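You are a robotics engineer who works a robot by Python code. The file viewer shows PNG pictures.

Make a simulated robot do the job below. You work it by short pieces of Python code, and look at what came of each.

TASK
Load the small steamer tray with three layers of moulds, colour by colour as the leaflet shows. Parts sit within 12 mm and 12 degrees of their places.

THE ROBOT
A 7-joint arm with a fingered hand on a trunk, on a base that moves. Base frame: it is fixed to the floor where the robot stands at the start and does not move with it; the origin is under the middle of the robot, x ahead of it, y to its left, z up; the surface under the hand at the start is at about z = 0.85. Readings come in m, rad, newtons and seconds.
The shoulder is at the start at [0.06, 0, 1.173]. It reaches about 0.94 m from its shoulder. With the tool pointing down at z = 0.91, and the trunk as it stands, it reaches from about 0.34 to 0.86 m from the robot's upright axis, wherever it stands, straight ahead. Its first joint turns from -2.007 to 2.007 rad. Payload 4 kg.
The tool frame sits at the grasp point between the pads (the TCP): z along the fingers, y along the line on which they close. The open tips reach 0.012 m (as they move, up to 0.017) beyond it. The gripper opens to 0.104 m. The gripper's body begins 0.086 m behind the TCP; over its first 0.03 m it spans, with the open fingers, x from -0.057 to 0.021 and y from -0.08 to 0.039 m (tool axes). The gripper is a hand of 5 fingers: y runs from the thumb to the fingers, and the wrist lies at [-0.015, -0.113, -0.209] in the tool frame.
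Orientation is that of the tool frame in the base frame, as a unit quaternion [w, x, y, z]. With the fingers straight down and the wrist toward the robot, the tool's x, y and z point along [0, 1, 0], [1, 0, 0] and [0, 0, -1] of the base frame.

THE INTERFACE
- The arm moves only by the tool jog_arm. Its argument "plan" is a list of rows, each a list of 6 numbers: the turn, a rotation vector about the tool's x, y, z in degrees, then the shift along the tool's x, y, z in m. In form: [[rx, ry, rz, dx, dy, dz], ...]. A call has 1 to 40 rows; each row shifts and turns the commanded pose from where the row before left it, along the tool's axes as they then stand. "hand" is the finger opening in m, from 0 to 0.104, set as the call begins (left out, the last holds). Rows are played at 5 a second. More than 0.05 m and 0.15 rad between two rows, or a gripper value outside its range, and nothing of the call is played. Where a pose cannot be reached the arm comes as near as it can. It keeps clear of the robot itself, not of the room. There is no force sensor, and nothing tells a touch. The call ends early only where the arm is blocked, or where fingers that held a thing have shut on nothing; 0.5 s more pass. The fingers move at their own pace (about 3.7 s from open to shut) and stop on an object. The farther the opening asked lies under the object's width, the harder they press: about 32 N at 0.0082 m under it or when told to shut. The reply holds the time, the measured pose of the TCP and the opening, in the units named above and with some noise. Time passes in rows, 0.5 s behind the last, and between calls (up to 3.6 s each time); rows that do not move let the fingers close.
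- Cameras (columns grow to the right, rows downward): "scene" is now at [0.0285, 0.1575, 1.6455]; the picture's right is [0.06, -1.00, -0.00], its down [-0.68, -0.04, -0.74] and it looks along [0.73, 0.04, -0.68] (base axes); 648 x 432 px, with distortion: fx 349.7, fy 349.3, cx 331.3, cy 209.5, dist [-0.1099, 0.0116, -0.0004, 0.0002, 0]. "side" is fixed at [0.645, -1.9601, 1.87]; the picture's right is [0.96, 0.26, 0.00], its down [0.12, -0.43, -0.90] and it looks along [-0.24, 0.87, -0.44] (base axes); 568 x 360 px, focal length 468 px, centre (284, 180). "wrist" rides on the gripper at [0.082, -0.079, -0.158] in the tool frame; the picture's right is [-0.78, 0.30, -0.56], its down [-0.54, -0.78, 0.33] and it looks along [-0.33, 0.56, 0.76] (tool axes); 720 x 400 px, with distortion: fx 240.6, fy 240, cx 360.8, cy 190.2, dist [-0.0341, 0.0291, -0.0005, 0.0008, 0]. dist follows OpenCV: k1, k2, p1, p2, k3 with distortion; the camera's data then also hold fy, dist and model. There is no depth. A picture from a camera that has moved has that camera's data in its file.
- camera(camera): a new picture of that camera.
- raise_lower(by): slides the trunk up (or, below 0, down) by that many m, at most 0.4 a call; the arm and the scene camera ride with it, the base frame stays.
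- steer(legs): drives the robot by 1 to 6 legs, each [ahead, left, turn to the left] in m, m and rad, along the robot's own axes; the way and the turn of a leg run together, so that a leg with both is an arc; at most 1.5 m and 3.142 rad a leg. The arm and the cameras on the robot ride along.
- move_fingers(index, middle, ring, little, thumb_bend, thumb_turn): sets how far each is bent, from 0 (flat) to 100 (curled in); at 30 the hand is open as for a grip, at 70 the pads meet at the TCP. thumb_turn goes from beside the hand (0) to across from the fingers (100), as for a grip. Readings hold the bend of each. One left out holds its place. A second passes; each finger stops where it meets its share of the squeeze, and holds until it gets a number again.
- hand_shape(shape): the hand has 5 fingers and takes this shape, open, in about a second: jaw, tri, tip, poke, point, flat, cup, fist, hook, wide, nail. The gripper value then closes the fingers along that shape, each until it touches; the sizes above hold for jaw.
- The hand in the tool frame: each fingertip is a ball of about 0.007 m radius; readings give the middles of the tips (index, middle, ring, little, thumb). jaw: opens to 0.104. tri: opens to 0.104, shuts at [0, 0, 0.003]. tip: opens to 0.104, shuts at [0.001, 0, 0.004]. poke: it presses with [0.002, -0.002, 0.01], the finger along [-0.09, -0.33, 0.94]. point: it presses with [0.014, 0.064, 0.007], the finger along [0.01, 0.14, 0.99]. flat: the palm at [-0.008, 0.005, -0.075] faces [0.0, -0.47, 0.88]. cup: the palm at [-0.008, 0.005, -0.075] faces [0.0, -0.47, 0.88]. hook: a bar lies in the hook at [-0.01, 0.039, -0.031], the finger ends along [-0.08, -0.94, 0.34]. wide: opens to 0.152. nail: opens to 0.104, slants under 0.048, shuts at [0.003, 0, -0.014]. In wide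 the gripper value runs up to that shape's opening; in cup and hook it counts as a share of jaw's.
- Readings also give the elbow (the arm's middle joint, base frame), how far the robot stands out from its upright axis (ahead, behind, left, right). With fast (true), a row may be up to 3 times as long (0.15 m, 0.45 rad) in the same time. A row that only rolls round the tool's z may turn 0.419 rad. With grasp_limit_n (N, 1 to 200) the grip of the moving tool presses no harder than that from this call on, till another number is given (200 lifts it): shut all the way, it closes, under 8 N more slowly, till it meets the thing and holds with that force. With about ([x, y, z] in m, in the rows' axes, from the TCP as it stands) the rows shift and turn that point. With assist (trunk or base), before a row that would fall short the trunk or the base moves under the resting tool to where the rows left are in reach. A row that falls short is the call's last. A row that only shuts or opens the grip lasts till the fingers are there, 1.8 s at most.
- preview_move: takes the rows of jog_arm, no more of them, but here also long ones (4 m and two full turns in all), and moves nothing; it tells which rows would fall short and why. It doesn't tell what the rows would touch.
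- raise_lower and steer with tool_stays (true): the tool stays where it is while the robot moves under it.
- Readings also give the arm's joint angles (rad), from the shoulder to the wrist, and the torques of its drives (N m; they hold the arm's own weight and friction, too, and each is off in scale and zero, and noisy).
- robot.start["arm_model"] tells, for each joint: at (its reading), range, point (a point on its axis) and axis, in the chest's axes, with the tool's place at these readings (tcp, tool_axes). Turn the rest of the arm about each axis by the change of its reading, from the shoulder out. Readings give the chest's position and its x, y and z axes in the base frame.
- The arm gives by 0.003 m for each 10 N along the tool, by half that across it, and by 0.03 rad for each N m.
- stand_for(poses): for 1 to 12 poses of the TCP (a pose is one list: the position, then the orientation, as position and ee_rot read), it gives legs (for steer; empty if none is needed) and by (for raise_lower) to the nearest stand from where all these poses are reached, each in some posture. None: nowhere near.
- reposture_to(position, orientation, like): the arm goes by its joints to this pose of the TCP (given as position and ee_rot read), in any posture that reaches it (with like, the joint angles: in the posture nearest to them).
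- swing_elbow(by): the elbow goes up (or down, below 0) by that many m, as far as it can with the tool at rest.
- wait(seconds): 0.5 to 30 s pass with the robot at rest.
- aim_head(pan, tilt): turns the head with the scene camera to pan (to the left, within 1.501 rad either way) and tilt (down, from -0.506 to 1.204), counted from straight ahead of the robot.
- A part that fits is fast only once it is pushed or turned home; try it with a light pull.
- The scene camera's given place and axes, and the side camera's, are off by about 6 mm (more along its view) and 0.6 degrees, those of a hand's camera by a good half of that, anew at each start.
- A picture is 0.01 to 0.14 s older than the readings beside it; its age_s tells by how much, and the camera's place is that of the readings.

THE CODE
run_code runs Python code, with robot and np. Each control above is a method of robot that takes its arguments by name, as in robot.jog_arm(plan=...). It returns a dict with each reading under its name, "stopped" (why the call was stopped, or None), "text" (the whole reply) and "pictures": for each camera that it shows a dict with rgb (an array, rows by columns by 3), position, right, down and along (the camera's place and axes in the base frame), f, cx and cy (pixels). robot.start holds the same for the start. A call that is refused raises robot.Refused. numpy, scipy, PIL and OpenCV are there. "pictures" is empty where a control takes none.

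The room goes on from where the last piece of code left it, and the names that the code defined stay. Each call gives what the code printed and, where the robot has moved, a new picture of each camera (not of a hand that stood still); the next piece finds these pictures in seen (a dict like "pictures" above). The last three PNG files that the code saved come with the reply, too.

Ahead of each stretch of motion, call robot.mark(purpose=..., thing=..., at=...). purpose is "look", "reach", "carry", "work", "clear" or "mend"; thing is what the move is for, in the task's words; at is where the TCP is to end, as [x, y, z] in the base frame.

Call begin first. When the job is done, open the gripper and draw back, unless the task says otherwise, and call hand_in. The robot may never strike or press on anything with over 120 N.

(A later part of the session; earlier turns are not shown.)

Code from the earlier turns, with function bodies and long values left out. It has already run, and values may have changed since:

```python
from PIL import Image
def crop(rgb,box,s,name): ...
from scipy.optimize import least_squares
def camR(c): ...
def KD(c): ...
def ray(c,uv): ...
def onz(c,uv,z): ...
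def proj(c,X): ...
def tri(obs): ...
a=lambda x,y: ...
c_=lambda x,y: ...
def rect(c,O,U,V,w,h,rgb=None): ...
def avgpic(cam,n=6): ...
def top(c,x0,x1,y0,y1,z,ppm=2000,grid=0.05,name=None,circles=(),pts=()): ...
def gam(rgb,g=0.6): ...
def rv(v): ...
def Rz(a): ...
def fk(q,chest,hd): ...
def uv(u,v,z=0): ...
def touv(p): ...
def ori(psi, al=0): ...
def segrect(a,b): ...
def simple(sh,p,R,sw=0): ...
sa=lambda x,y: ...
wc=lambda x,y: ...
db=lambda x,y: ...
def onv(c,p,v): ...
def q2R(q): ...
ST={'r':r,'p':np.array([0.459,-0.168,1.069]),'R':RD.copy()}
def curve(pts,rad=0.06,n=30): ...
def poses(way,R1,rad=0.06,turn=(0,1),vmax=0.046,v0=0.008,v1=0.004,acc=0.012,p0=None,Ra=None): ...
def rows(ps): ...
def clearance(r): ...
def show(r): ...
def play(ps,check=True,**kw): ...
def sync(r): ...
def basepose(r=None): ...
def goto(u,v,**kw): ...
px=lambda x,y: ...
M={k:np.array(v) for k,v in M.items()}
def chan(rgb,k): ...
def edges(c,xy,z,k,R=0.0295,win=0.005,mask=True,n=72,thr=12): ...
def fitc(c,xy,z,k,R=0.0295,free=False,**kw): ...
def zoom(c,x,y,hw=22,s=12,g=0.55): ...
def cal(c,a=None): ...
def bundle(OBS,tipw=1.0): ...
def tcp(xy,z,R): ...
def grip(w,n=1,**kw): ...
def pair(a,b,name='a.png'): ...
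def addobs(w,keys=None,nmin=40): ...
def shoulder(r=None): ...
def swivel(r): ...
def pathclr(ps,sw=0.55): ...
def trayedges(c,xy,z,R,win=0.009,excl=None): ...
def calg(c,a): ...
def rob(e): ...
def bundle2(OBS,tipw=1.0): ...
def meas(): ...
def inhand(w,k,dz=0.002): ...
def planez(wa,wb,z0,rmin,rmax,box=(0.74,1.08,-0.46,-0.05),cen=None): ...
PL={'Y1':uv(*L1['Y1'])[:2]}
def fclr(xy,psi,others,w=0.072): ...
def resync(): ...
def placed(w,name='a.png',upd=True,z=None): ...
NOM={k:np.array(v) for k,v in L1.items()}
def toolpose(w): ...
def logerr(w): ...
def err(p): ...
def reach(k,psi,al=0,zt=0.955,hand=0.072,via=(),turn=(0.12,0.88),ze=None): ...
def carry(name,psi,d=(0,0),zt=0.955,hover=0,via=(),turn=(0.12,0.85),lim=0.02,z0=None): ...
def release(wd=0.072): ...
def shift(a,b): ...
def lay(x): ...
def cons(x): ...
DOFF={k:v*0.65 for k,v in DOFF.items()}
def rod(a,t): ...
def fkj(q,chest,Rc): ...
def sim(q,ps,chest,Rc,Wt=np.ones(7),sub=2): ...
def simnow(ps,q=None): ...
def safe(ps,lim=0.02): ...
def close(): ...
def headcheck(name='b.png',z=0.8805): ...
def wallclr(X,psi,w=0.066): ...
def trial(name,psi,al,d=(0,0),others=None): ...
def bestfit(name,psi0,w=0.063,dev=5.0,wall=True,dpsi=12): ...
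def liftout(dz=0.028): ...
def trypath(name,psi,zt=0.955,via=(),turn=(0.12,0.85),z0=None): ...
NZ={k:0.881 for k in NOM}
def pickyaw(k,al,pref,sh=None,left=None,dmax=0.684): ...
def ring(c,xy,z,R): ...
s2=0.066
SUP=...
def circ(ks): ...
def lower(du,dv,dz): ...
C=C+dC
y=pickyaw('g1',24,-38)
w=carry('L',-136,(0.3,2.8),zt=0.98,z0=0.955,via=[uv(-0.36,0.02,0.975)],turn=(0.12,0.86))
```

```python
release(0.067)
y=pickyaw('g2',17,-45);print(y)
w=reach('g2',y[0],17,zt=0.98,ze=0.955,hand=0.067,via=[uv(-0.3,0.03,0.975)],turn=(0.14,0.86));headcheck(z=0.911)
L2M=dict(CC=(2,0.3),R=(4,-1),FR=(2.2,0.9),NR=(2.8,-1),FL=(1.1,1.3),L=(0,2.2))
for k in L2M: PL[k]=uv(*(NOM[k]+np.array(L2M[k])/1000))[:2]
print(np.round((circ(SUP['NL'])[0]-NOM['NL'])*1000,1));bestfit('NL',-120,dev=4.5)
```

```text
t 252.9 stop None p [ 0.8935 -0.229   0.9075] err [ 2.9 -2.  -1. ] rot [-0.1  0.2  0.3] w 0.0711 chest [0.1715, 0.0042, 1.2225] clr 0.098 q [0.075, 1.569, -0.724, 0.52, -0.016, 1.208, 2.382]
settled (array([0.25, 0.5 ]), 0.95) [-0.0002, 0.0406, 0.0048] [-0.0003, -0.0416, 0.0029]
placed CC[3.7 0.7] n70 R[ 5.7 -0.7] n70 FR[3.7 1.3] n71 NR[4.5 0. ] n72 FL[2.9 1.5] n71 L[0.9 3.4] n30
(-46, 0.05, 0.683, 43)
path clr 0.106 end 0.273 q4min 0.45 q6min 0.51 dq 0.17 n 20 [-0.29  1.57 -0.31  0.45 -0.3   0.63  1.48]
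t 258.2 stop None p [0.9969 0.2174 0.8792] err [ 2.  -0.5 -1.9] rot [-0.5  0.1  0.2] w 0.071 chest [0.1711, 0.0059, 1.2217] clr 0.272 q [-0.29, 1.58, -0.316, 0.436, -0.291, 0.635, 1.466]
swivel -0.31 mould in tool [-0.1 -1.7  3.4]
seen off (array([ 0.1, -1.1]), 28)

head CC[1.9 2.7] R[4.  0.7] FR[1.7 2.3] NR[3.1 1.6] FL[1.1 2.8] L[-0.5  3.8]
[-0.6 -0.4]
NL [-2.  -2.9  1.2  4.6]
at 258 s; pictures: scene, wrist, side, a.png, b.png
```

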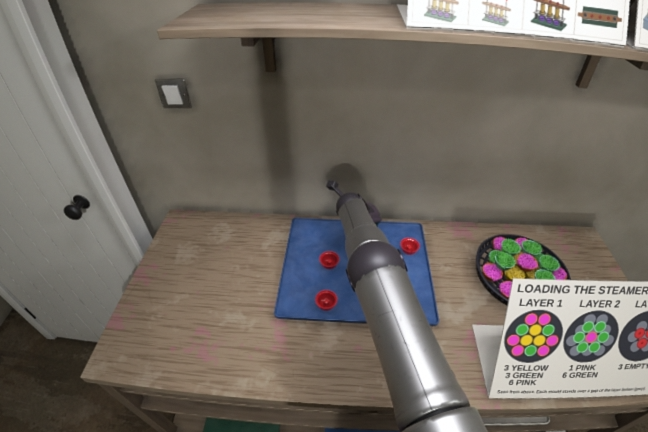

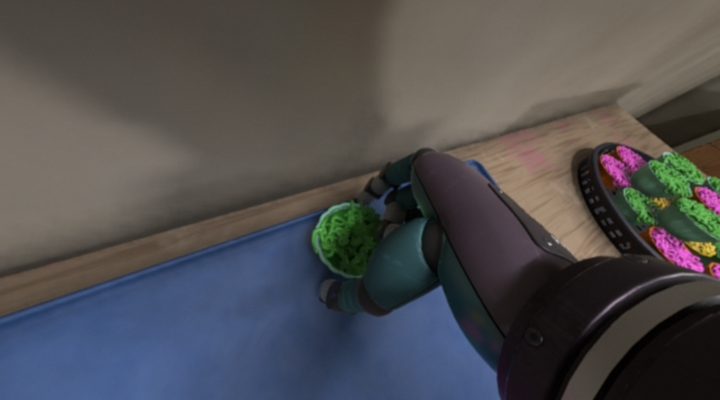

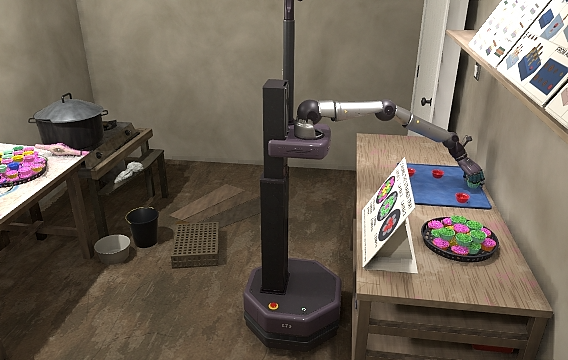

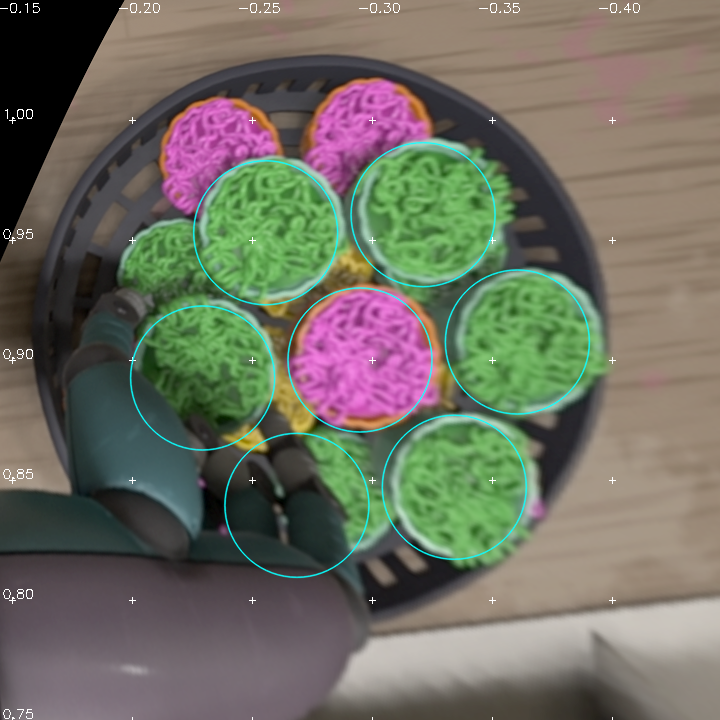

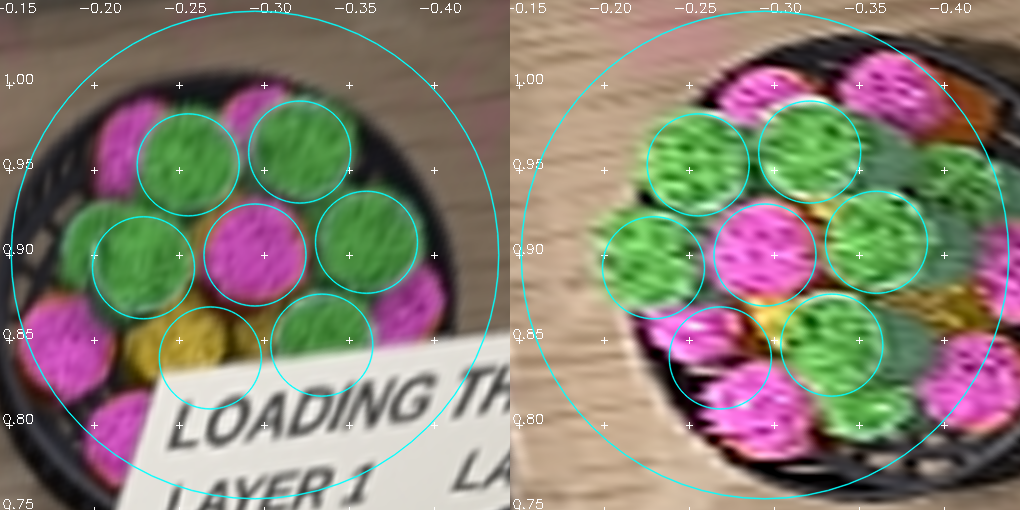

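```python
close();ST['off'][1]-=0.0002;ST['off'][2]+=0.0008
w=carry('NL',-119,(-1.5,-2.5),zt=0.98,z0=0.955,via=[uv(-0.3,0.0,0.975)],turn=(0.12,0.86));placed(w,z=0.911)
```

```text
t 260.1 stop None p [0.9968 0.2172 0.8791] err [ 1.9 -0.7 -2. ] rot [-0.5  0.1  0.2] w 0.0491 chest [0.1711, 0.0059, 1.2217] clr 0.268 q [-0.29, 1.578, -0.316, 0.436, -0.291, 0.635, 1.466]
shift [ 0.75 -0.75] 0.89 off [ 1.6 -0.5 -3. ] [-0.0004, 0.031, 0.0034] [0.0005, -0.0334, 0.0026]
finger room 0.0002 gap [0.0094 0.0102 0.0103]
path clr 0.068 end 0.068 q4min 0.48 q6min 0.47 dq 0.22 n 20 [ 0.03  1.35 -0.68  1.05 -0.06  0.76  2.03]
t 265.2 stop None p [ 0.8345 -0.2672  0.9074] err [ 1.4 -1.6 -2. ] rot [-0.1  0.4  0.3] w 0.0495 chest [0.1704, 0.0048, 1.2212] clr 0.068 q [0.04, 1.351, -0.665, 1.038, -0.082, 0.761, 2.035]
swivel -0.65 slip (array([-0.75, -0.75]), 0.75) mould off target [-1.9 -1.3  0.6]
placed CC[ 4.9 -0.2] n70 R[ 7.5 -1.6] n69 FR[5.3 0.6] n69 NR[ 6.  -1.7] n60 FL[4.2 1. ] n72 L[1.9 2.3] n64
at 265 s; pictures: scene, wrist, side, a.png
```

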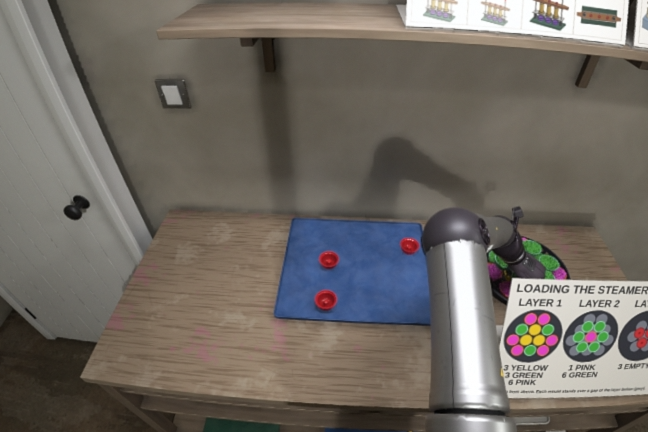

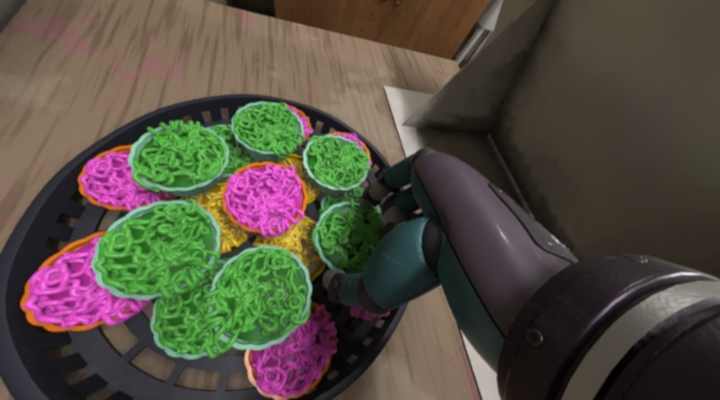

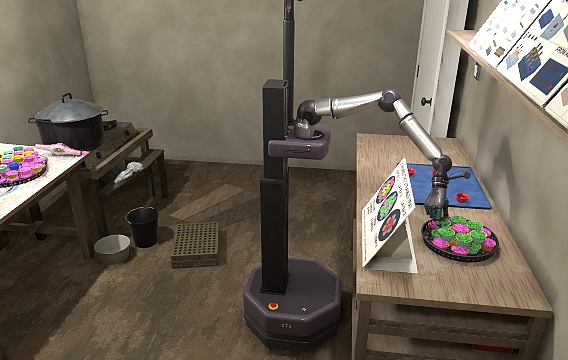

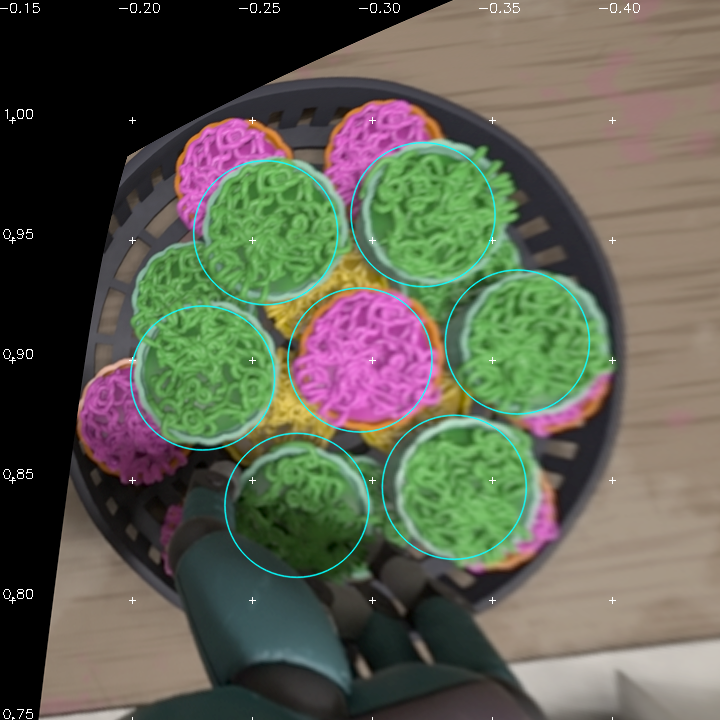

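```python
wl2=release(0.063);placed(wl2,z=0.881,upd=False,name=None);liftout()
g3_=s2/np.sqrt(3)
for k,v in dict(E1=(s2/2,g3_/2),E2=(-s2/2,g3_/2),E3=(0,-g3_)).items(): NOM[k]=np.array(v);NZ[k]=0.941
SUP.update(E1=('CC','R','FR'),E2=('CC','L','FL'),E3=('CC','NL','NR'))
wl3,_,_=meas();placed(wl3,z=0.911);placed(wl3,z=0.881,upd=False,name=None)
y=pickyaw('r3',4,-65);print(y)
w=reach('r3',y[0],4,zt=0.98,ze=0.955,turn=(0.05,0.86));headcheck(z=0.911)
```

```text
t 266.7 stop None p [ 0.8345 -0.267   0.9075] err [ 1.4 -1.4 -1.9] rot [-0.1  0.4  0.3] w 0.063 chest [0.1704, 0.0048, 1.2212] clr 0.068 q [0.04, 1.351, -0.665, 1.04, -0.082, 0.761, 2.033]
settled (array([-0.25,  0.5 ]), 0.94) [0.0005, 0.0375, 0.0041] [-0.0006, -0.0398, 0.0031]
placed CC[ 4.9 -0.3] n71 R[ 7.5 -1.6] n70 FR[5.4 0.5] n70 NR[ 6.  -1.7] n60 FL[4.2 1. ] n72 L[2.  2.2] n64 NL[ 0.5 -5.4] n28
placed Y1[1.7 1.9] n53 Y2[ 4.4 -0.6] n49 Y3[0.4 0.7] n52 G2[2.9 2.3] n57 G1[ 3.  -0.7] n63 G3[-0.3  1.5] n32 P2[6.2 0.5] n58 P1[-2.2 -0.6] n65 P4[6.4 3.4] n54 P6[ 5.2 -2.7] n50 P3[3.2 2.6] n43
t 267.8 stop None p [ 0.8349 -0.2679  0.9361] err [ 1.8 -2.3 -1.3] rot [-0.1  0.4  0.3] w 0.063 chest [0.1703, 0.0048, 1.2212] clr 0.080 q [0.033, 1.297, -0.672, 1.063, -0.084, 0.784, 2.005]
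placed CC[2.9 4.2] n70 R[5.5 3. ] n71 FR[3.2 5.1] n70 NR[4.3 2.8] n61 FL[2.1 5.5] n69 L[-0.1  6.5] n69 NL[-1.3 -1. ] n30
placed Y1[0.4 3.6] n58 Y2[2.2 2.6] n50 Y3[2.3 3.7] n47 G2[1.  1.7] n51 G1[0.7 3.5] n61 G3[0.5 4.6] n43 P2[4.1 5.1] n60 P1[-4.6  4. ] n65 P4[5.  8.3] n50 P6[3.8 1.5] n51 P3[0.7 6.9] n52
(-66, 0.05, 0.647, 58)
path clr 0.087 end 0.238 q4min 0.79 q6min 0.74 dq 0.08 n 14 [-0.25  1.42 -0.45  0.79 -0.26  0.76  1.57]
t 271.2 stop None p [0.9353 0.0484 0.8781] err [ 2.2  0.2 -2.8] rot [-0.2  0.  -0. ] w 0.071 chest [0.1727, 0.0068, 1.2217] clr 0.237 q [-0.244, 1.428, -0.447, 0.778, -0.26, 0.764, 1.567]
swivel -0.43 mould in tool [-1.5  1.4  4.6]
seen off (array([-1.1,  0.4]), 26)

head CC[2.  2.7] R[3.4 0.8] FR[1.8 2.2] NR[3.4 1.9] FL[1.1 2.5] L[-0.7  4.4] NL[-1.8 -1.5]
at 271 s; pictures: scene, wrist, side, a.png, b.png
```

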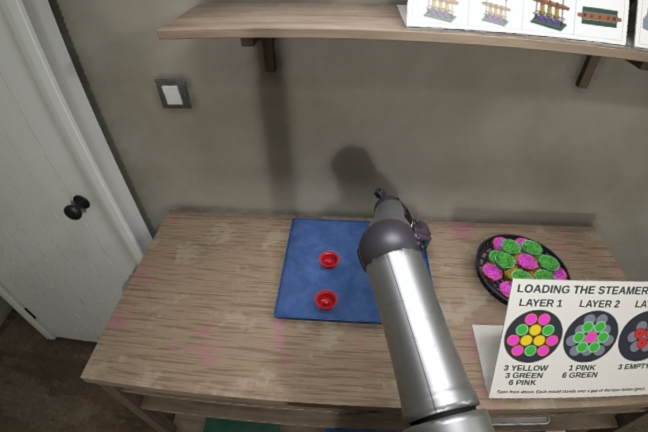

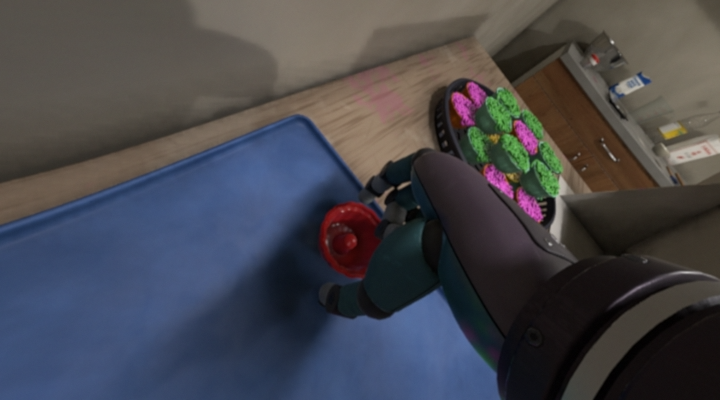

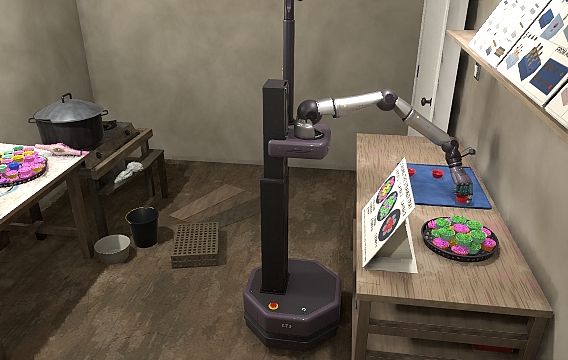

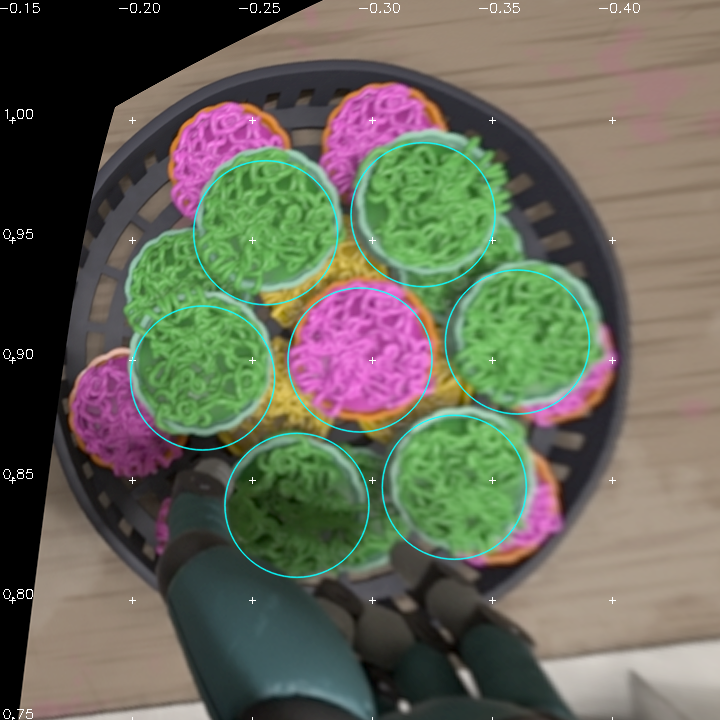

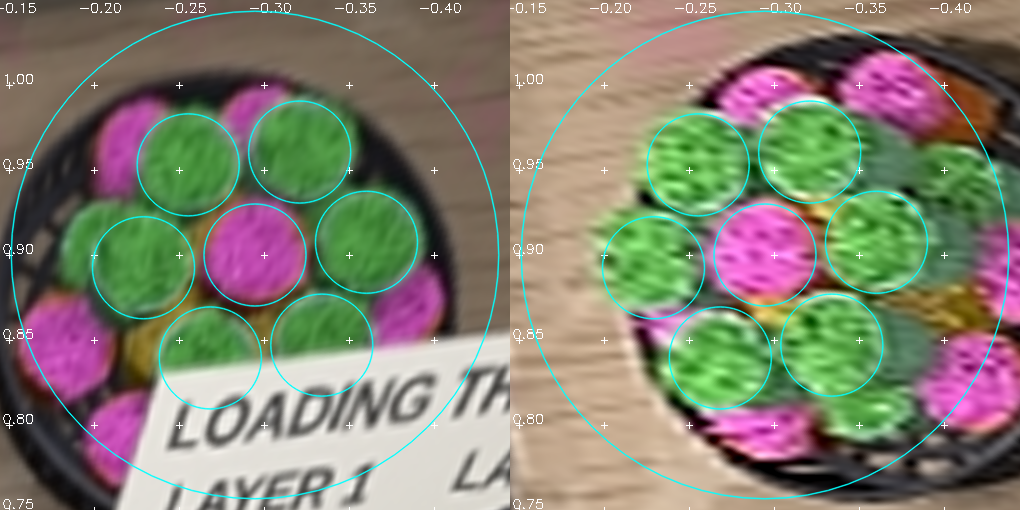

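```python
L2M['NL']=(-2.2,-4.4);L2M['L']=(-0.7,2.6)
for k in L2M: PL[k]=uv(*(NOM[k]+np.array(L2M[k])/1000))[:2]
for k in ('E1','E2','E3'):
    c,rr=circ(SUP[k]);DOFF[k]=(c-NOM[k])*1000*0.8;NZ[k]=0.9412;print(k,DOFF[k],rr)
close();ST['off'][1]-=0.0002;ST['off'][2]+=0.0006
w=carry('E1',-66,DOFF['E1'],zt=1.012,z0=0.975,turn=(0.15,0.85));placed(w,z=0.911,upd=False,name=None);placed(w,z=0.941);pair(ST['wg'],w,'b.png')
```

```text
E1 [ 2.6954 -0.0702] 0.03911036032548231
E2 [1.0059 0.4303] 0.03886757755875489
E3 [-0.5121 -1.6974] 0.04061273056011316
t 274.0 stop None p [0.9349 0.0476 0.8784] err [ 1.8 -0.6 -2.5] rot [-0.2  0.1  0.1] w 0.048 chest [0.1727, 0.0068, 1.2217] clr 0.236 q [-0.244, 1.428, -0.447, 0.784, -0.26, 0.761, 1.569]
shift [ 0.75 -1.25] 0.97 off [-0.8  0.6 -2.6] [0.0002, 0.0309, 0.0036] [0.0004, -0.032, 0.0031]
finger room 0.0500 gap []
path clr 0.071 end 0.071 q4min 0.65 q6min 0.60 dq 0.09 n 17 [ 0.43  1.37 -0.25  0.65 -0.21  0.6   0.9 ]
t 278.4 stop None p [ 0.9243 -0.3264  0.9376] err [ 2.7 -0.7 -2.7] rot [-0.1  0.2 -0. ] w 0.0479 chest [0.1704, 0.0041, 1.2217] clr 0.068 q [0.428, 1.381, -0.262, 0.625, -0.211, 0.618, 0.906]
swivel -0.25 slip (array([ 0.75, -0.25]), 0.64) mould off target [ 0.9  1.  -1.1]
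placed CC[1.5 0.7] n44 FR[2.2 1.9] n61 NR[ 3.2 -0. ] n34 FL[1.6 1.9] n71 L[-0.7  3.7] n44 NL[-2.2 -4. ] n33
placed
at 278 s; pictures: scene, wrist, side, a.png, b.png
```

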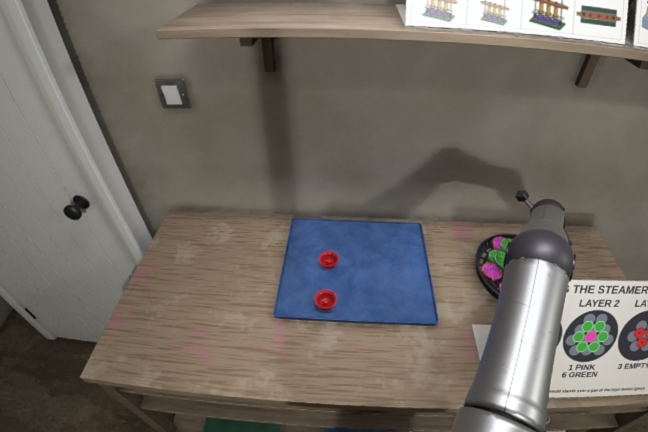

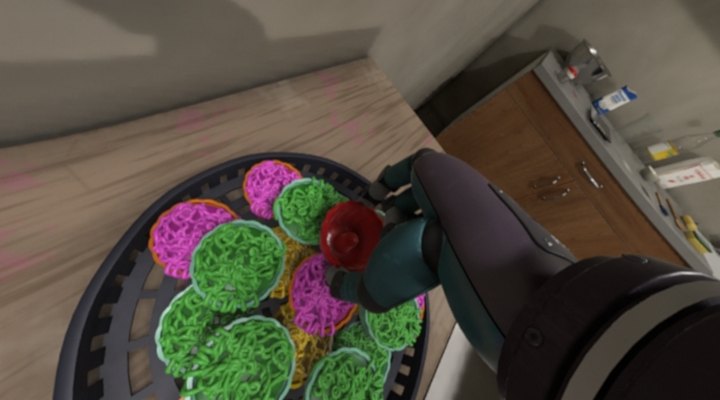

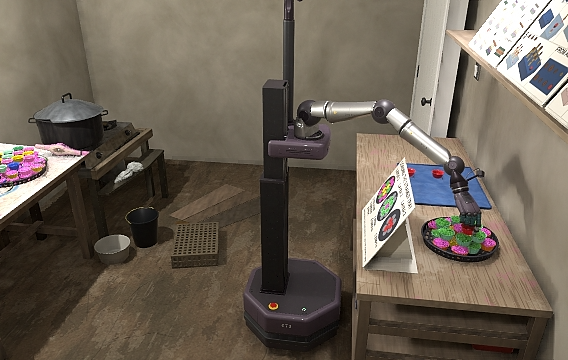

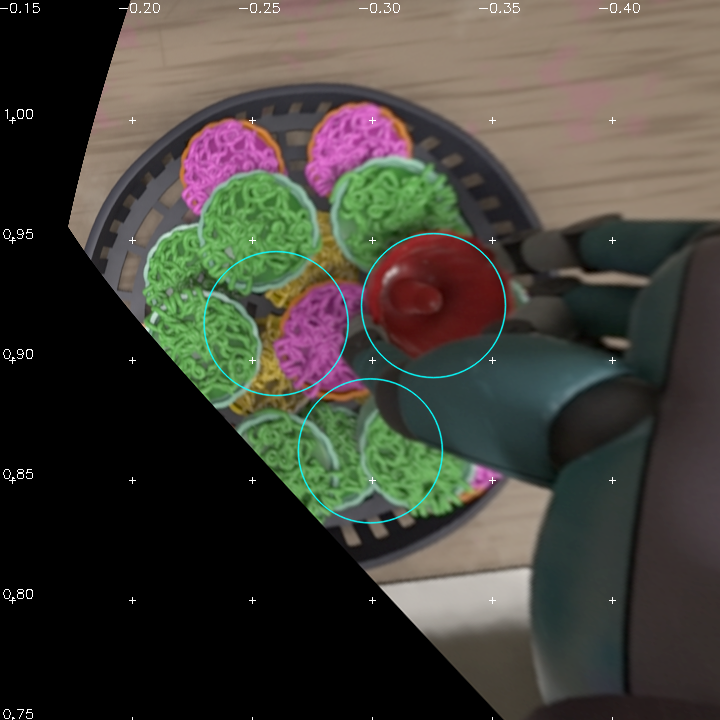

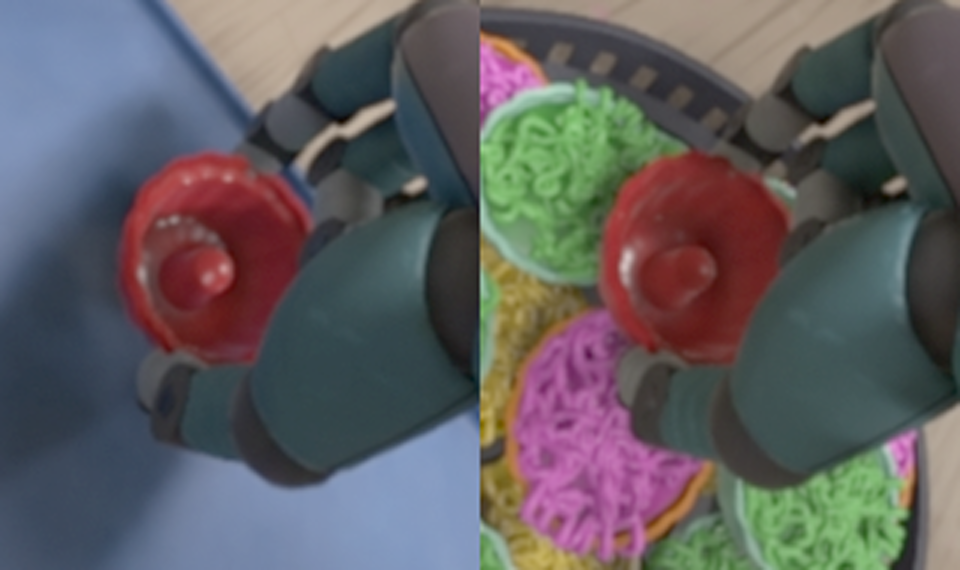

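```python
release(0.072)
y=pickyaw('r1',4,-46);print(y)
w=reach('r1',y[0],4,zt=1.01,ze=0.955);headcheck(z=0.941)
```

```text
t 279.9 stop None p [ 0.9243 -0.3264  0.9375] err [ 2.7 -0.7 -2.8] rot [-0.2  0.1  0.2] w 0.0713 chest [0.1705, 0.004, 1.2217] clr 0.068 q [0.428, 1.381, -0.26, 0.625, -0.211, 0.62, 0.906]
settled (array([ 0.  , -0.25]), 0.91) [0.0003, 0.0431, 0.0044] [-0.0002, -0.044, 0.0026]
placed E1[3.2 0.8] n27
(-46, 0.05, 0.608, 57)
path clr 0.081 end 0.400 q4min 0.66 q6min 0.46 dq 0.15 n 20 [-0.69  1.33 -0.47  1.04 -0.28  0.65  1.65]
t 285.1 stop None p [0.8342 0.281  0.8771] err [ 1.  -2.5 -3.1] rot [-0.3  0.1  0. ] w 0.0713 chest [0.1706, 0.0075, 1.2226] clr 0.398 q [-0.689, 1.328, -0.471, 1.045, -0.29, 0.639, 1.653]
swivel -0.47 mould in tool [ 0.8 -1.2  1.7]
seen off (array([-0.5,  0.9]), 28)

head E1[2.7 1.7]
at 285 s; pictures: scene, wrist, side, a.png, b.png
```

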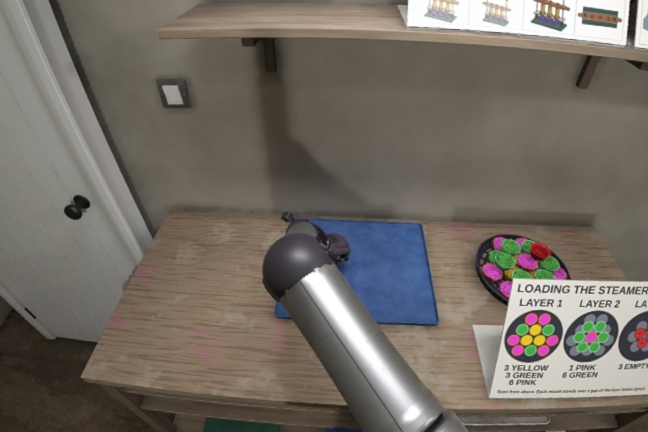

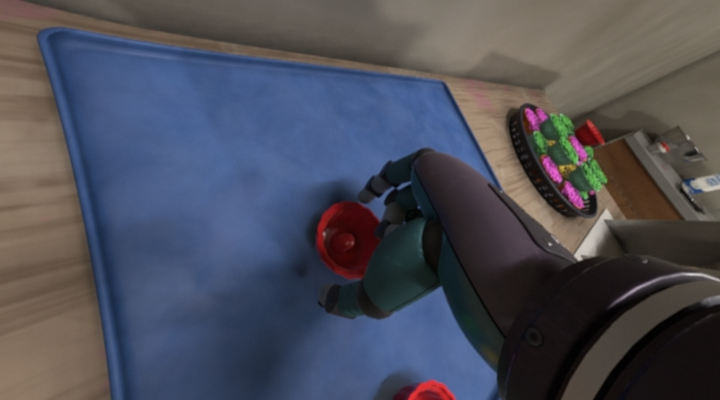

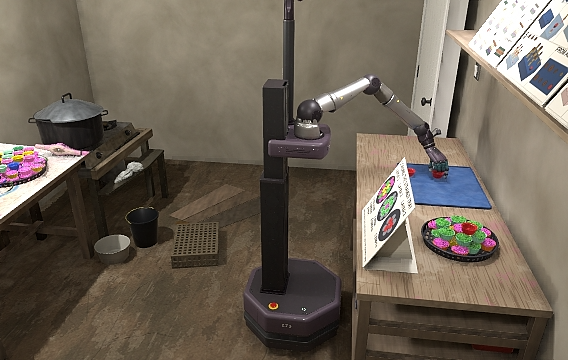

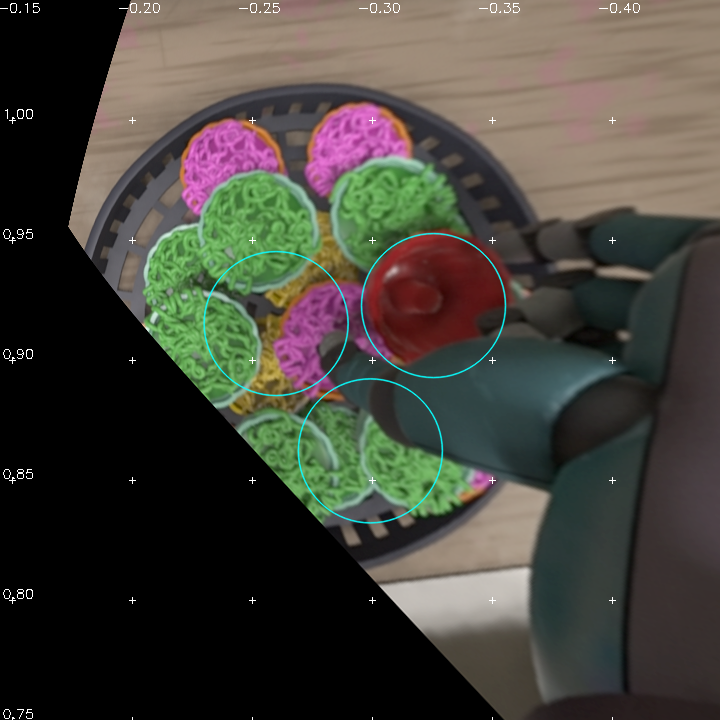

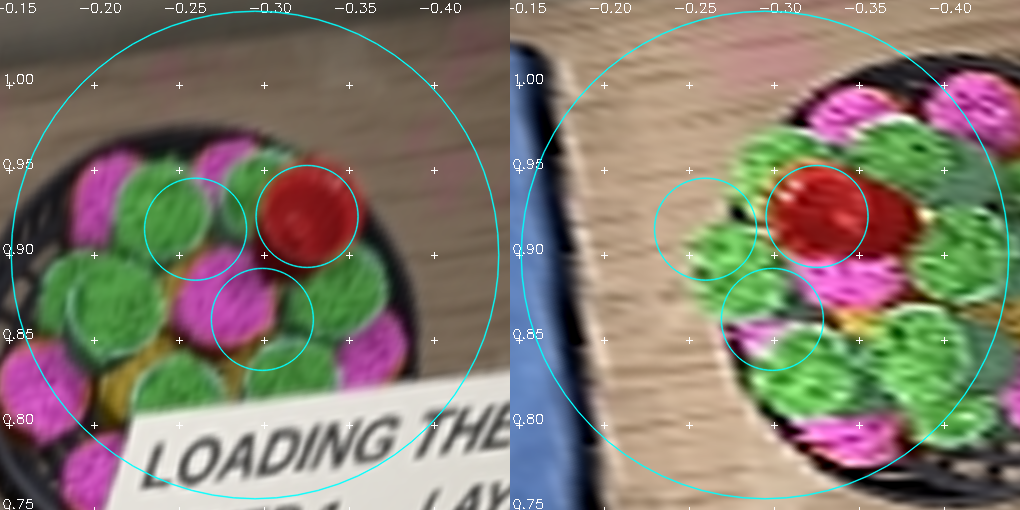

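```python
close();ST['off'][1]-=0.0002;ST['off'][2]+=0.0004
w=carry('E2',-44,(0.8,0.5),zt=1.012,z0=0.965,turn=(0.15,0.85));placed(w,z=0.911,upd=False,name=None);placed(w,z=0.941)
```

```text
t 286.9 stop None p [0.8342 0.2812 0.8771] err [ 1.  -2.3 -3.1] rot [-0.3  0.1  0. ] w 0.0479 chest [0.1706, 0.0075, 1.2226] clr 0.398 q [-0.689, 1.328, -0.471, 1.045, -0.29, 0.639, 1.653]
shift [ 0.75 -1.5 ] 0.96 off [ 0.8 -0.1 -4.3] [0.0, 0.0291, 0.0038] [0.0001, -0.0328, 0.0036]
finger room 0.0089 gap [0.007]
path clr 0.070 end 0.070 q4min 0.94 q6min 0.33 dq 0.12 n 21 [ 0.5   1.23  0.02  0.94 -0.35  0.36  0.58]
t 292.3 stop None p [ 0.9158 -0.261   0.9363] err [ 2.2 -1.4 -1.9] rot [0.1 0.2 0.2] w 0.0469 chest [0.1721, 0.0034, 1.2228] clr 0.071 q [0.492, 1.23, 0.009, 0.927, -0.33, 0.365, 0.569]
swivel 0.01 slip (array([ 2.  , -1.25]), 0.59) mould off target [ 0.1  0.1 -1. ]
placed NR[ 5.2 -3.3] n25 FL[2.1 2. ] n48 L[0.2 3.5] n46 NL[-1.4 -4.1] n39
placed
at 292 s; pictures: scene, wrist, side, a.png
```

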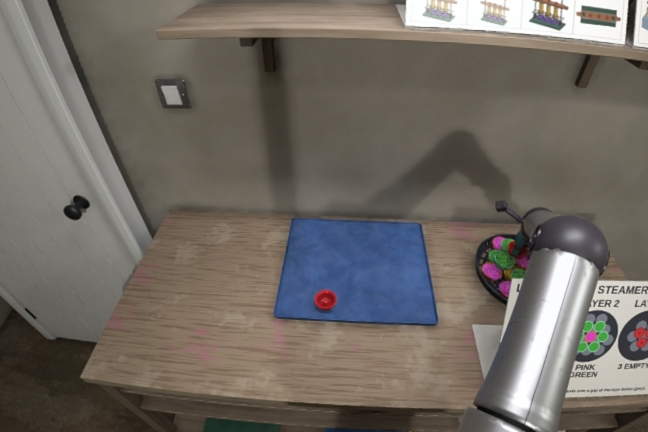

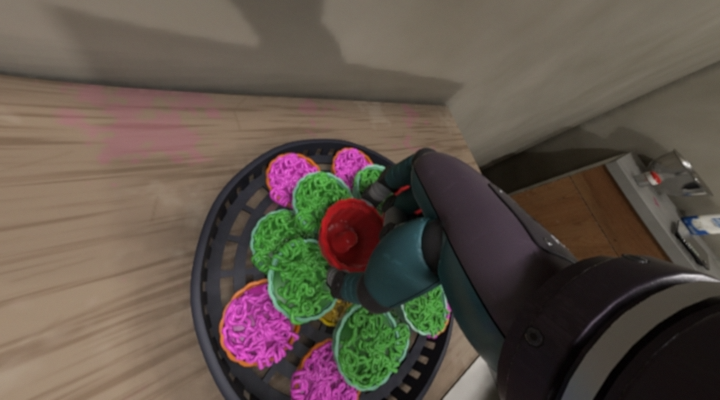

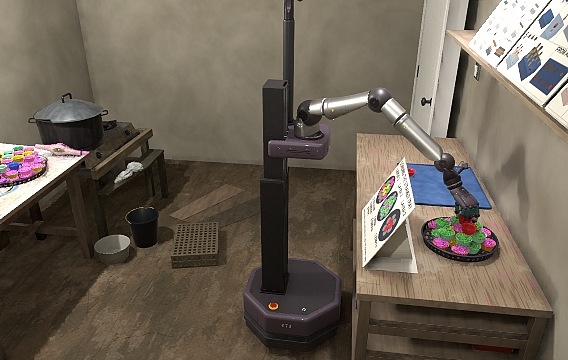

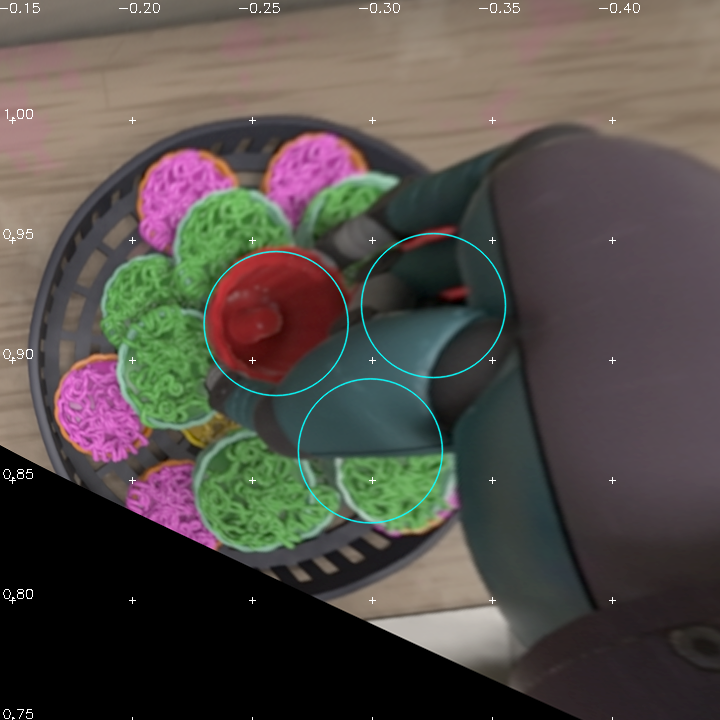

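```python
release(0.069)
y=pickyaw('r2',4,-80);print(y)
w=reach('r2',y[0],4,zt=1.01,ze=0.955,hand=0.069,turn=(0.12,0.8));headcheck(z=0.941)
```

```text
t 293.8 stop None p [ 0.916  -0.2611  0.9368] err [ 2.4 -1.5 -1.4] rot [0.1 0.2 0.2] w 0.0673 chest [0.1721, 0.0034, 1.2228] clr 0.071 q [0.492, 1.23, 0.009, 0.927, -0.33, 0.365, 0.567]
settled (array([-0.75,  0.5 ]), 0.93) [0.0001, 0.0414, 0.0036] [0.0003, -0.0428, 0.0031]
placed E2[1.7 1.4] n27
(-80, 0.05, 0.554, 74)
path clr 0.081 end 0.397 q4min 0.96 q6min 0.30 dq 0.18 n 19 [-0.98  1.26 -0.6   1.31 -0.03  0.92  2.12]
t 299.0 stop None p [0.6947 0.2633 0.8791] err [ 1.3 -3.8 -1.6] rot [0.1 0.4 0. ] w 0.0673 chest [0.1697, 0.0069, 1.2233] clr 0.394 q [-0.951, 1.255, -0.576, 1.318, -0.052, 0.915, 2.126]
swivel -0.57 mould in tool [ 0.6 -0.2  4. ]
seen off (array([-0.8, -0.1]), 27)

head E1[2.7 1.6] E2[0.5 3.6]
at 299 s; pictures: scene, wrist, side, a.png, b.png
```

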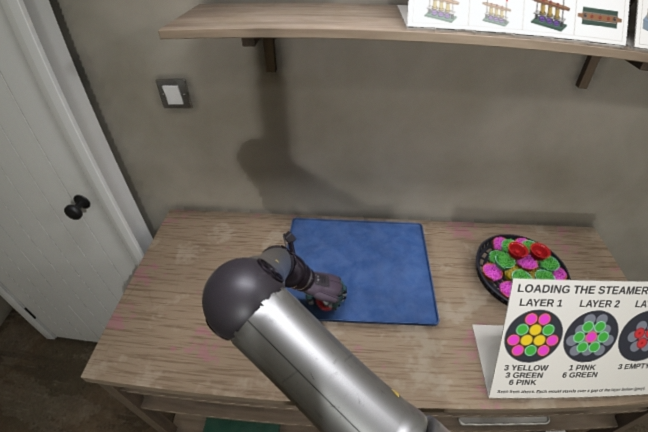

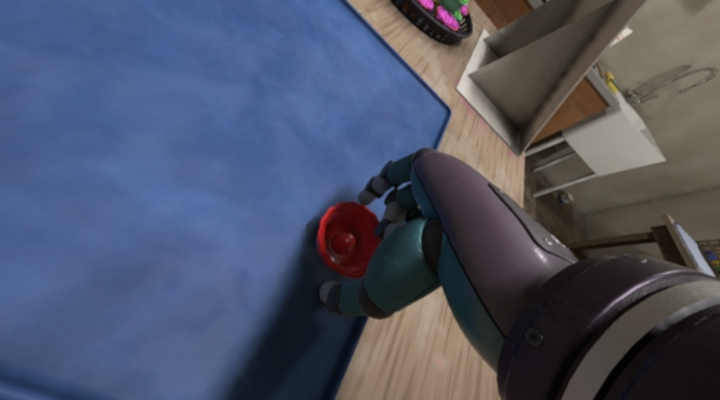

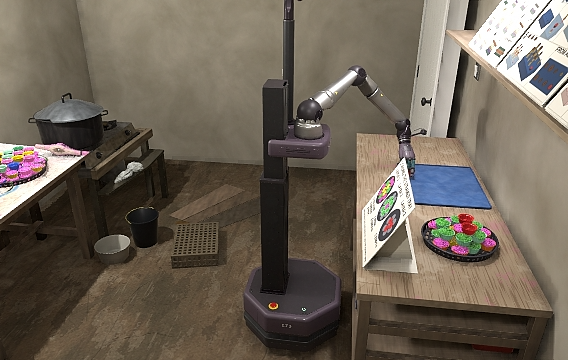

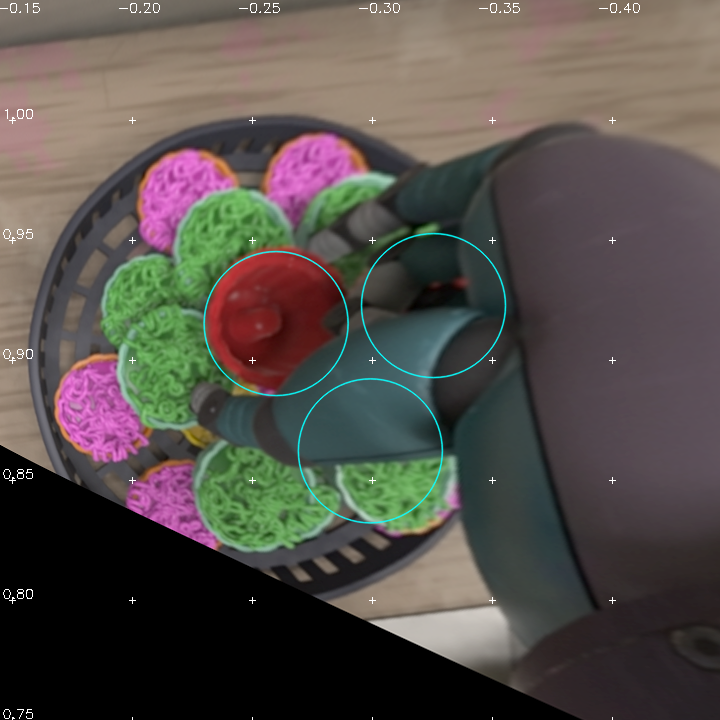

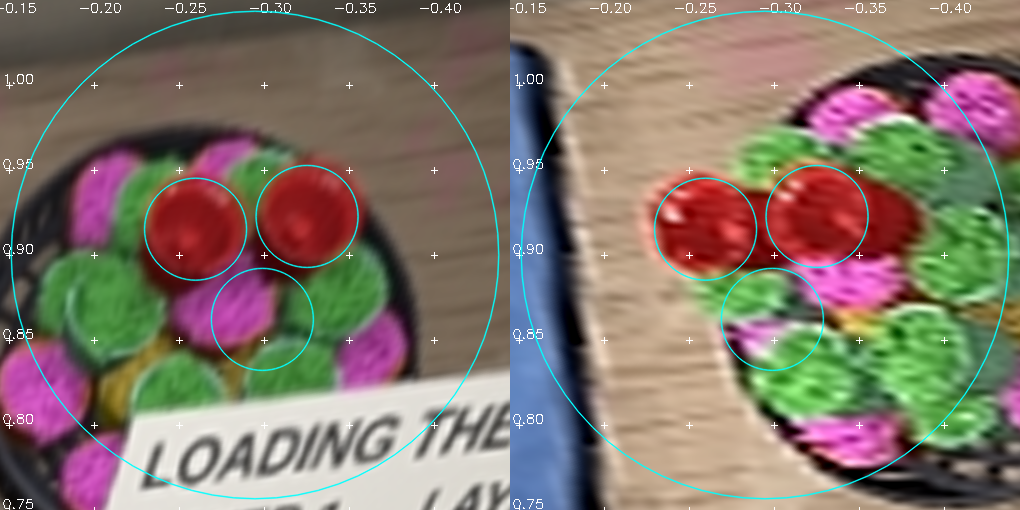

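```python
close();ST['off'][1]-=0.0002;ST['off'][2]+=0.0012
w=carry('E3',-88,(-0.3,-1.8),zt=1.012,z0=0.965,via=[uv(-0.25,-0.05,1.0)],turn=(0.15,0.85));placed(w,z=0.911,upd=False,name=None);placed(w,z=0.941)
```

```text
t 300.7 stop None p [0.6946 0.2631 0.879 ] err [ 1.2 -4.  -1.7] rot [0.1 0.4 0. ] w 0.0483 chest [0.1697, 0.0069, 1.2233] clr 0.394 q [-0.951, 1.255, -0.576, 1.318, -0.052, 0.913, 2.126]
shift [-0.75  0.  ] 0.97 off [ 1.5 -0.6 -2.9] [0.0, 0.0293, 0.004] [0.0006, -0.0329, 0.0022]
finger room 0.0201 gap [0.0077 0.0094]
path clr 0.077 end 0.077 q4min 0.95 q6min 0.66 dq 0.10 n 22 [ 0.2   1.28 -0.55  0.95 -0.09  0.66  1.32]
t 306.0 stop None p [ 0.86   -0.2995  0.9383] err [ 3.1 -1.5 -2.2] rot [0.  0.1 0.2] w 0.0479 chest [0.1709, 0.004, 1.2243] clr 0.077 q [0.199, 1.285, -0.567, 0.951, -0.066, 0.658, 1.307]
swivel -0.53 slip (array([0.5 , 0.25]), 0.56) mould off target [-0.2 -0.6  0.8]
placed CC[0.6 1. ] n42 R[ 5.5 -1. ] n40 FR[3.3 0.6] n54 FL[2.6 0.5] n57 L[0.8 2.6] n53 NL[-0.6 -4.5] n43
placed E1[ 4.9 -0.3] n72 E2[2.3 0.5] n72
at 306 s; pictures: scene, wrist, side, a.png
```

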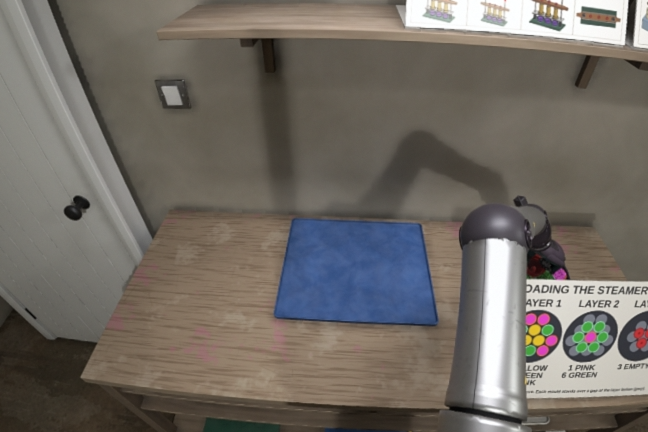

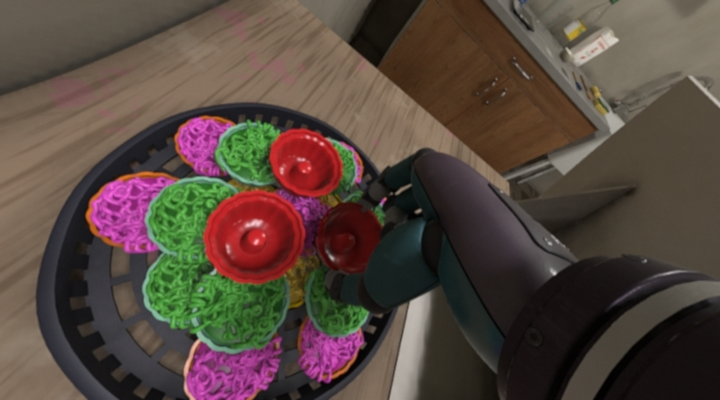

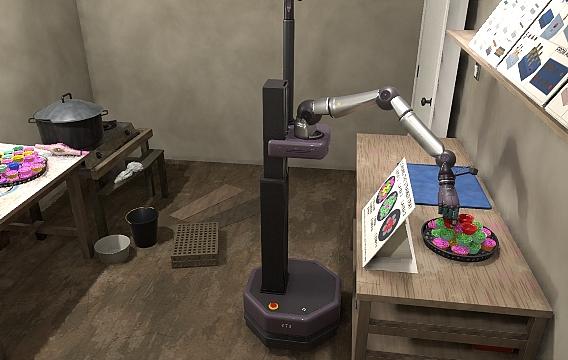

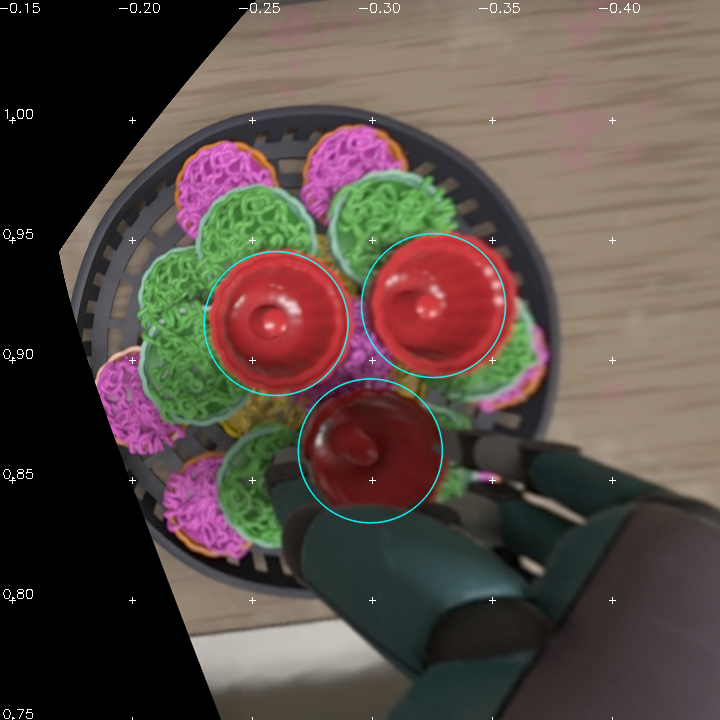

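```python
release(0.076)
e=uv(-0.28,-0.06,1.07);robot.mark(purpose="clear",thing="steamer tray",at=e.tolist())
ps=poses([np.r_[ST['p'][:2],1.04],e],ST['R'],rad=0.05);safe(ps);r=play(ps,hand=0.085)
wf=avgpic('wrist',6);c=cal(wf)
te=trayedges(c,C,0.877,0.1434);X=onz(c,te,0.877)[:,:2];o=least_squares(lambda a:np.linalg.norm(X-a,axis=1)-0.1434,C[:2],loss='cauchy',f_scale=0.001);print('tray centre off',touv(o.x)*1000,len(te))
for z in (0.881,0.911,0.941): placed(wf,z=z,upd=False,name=None)
Image.fromarray(np.hstack([top(c,C[0]-.15,C[0]+.15,C[1]-.15,C[1]+.15,z,ppm=1600,grid=0,circles=[(*uv(*NOM[k])[:2],0.03) for k in NOM if abs(NZ[k]-z)<0.01]+([(C[0],C[1],0.1434)] if z<0.9 else [])) for z in (0.881,0.911,0.941)])).save('a.png')
headcheck(z=0.941)
p=proj(c,C+[0,0,0.89]).astype(int);crop(wf['rgb'],(p[0]-90,p[1]-90,p[0]+90,p[1]+90),5,'c.png')
```

```text
t 307.7 stop None p [ 0.86   -0.2994  0.9383] err [ 3.1 -1.4 -2.2] rot [0.  0.1 0.2] w 0.0783 chest [0.1709, 0.0039, 1.2243] clr 0.077 q [0.199, 1.285, -0.567, 0.951, -0.066, 0.658, 1.309]
settled (array([0.  , 0.25]), 0.95) [0.0003, 0.0439, 0.0038] [-0.0014, -0.0471, 0.0034]
placed E1[ 4.9 -0.3] n72 E2[2.4 0.5] n72 E3[-0.1 -3.4] n23
path clr 0.087 end 0.153 q4min 0.98 q6min 0.66 dq 0.11 n 12 [-0.45  0.9  -0.7   1.38 -0.14  0.9   1.63]
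t 311.1 stop None p [ 0.8122 -0.0243  1.0678] err [ 3.7 -0.8 -2.2] rot [-0.1  0.1  0.2] w 0.0858 chest [0.1697, 0.0057, 1.2222] clr 0.156 q [-0.428, 0.895, -0.679, 1.37, -0.164, 0.906, 1.639]
tray centre off [0.2144 0.6419] 61
placed Y1[-0.   2.4] n23 Y2[-0.2  2. ] n40 G1[0.2 0.9] n47 G3[0.1 1.7] n61 P2[3.4 1.5] n49 P1[-4.2  0.6] n56 P4[5.3 7.6] n26 P6[-0.9 -1.1] n33 P3[0.3 4.5] n63 P5[ 2.2 -2.9] n48
placed CC[ 2.7 -1.7] n34 R[4.6 0. ] n25 FR[2.6 2. ] n42 NR[ 3.8 -0.4] n38 FL[2.1 2.2] n56 L[0.  3.9] n65 NL[-2.1 -2.4] n55
placed E1[4.1 0.7] n72 E2[2.8 1.8] n71 E3[ 1.1 -2.1] n69
head E1[2.9 2.3] E2[1.4 5. ] E3[ 0.1 -1.3]
at 311 s; pictures: scene, wrist, side, a.png, b.png, c.png
```

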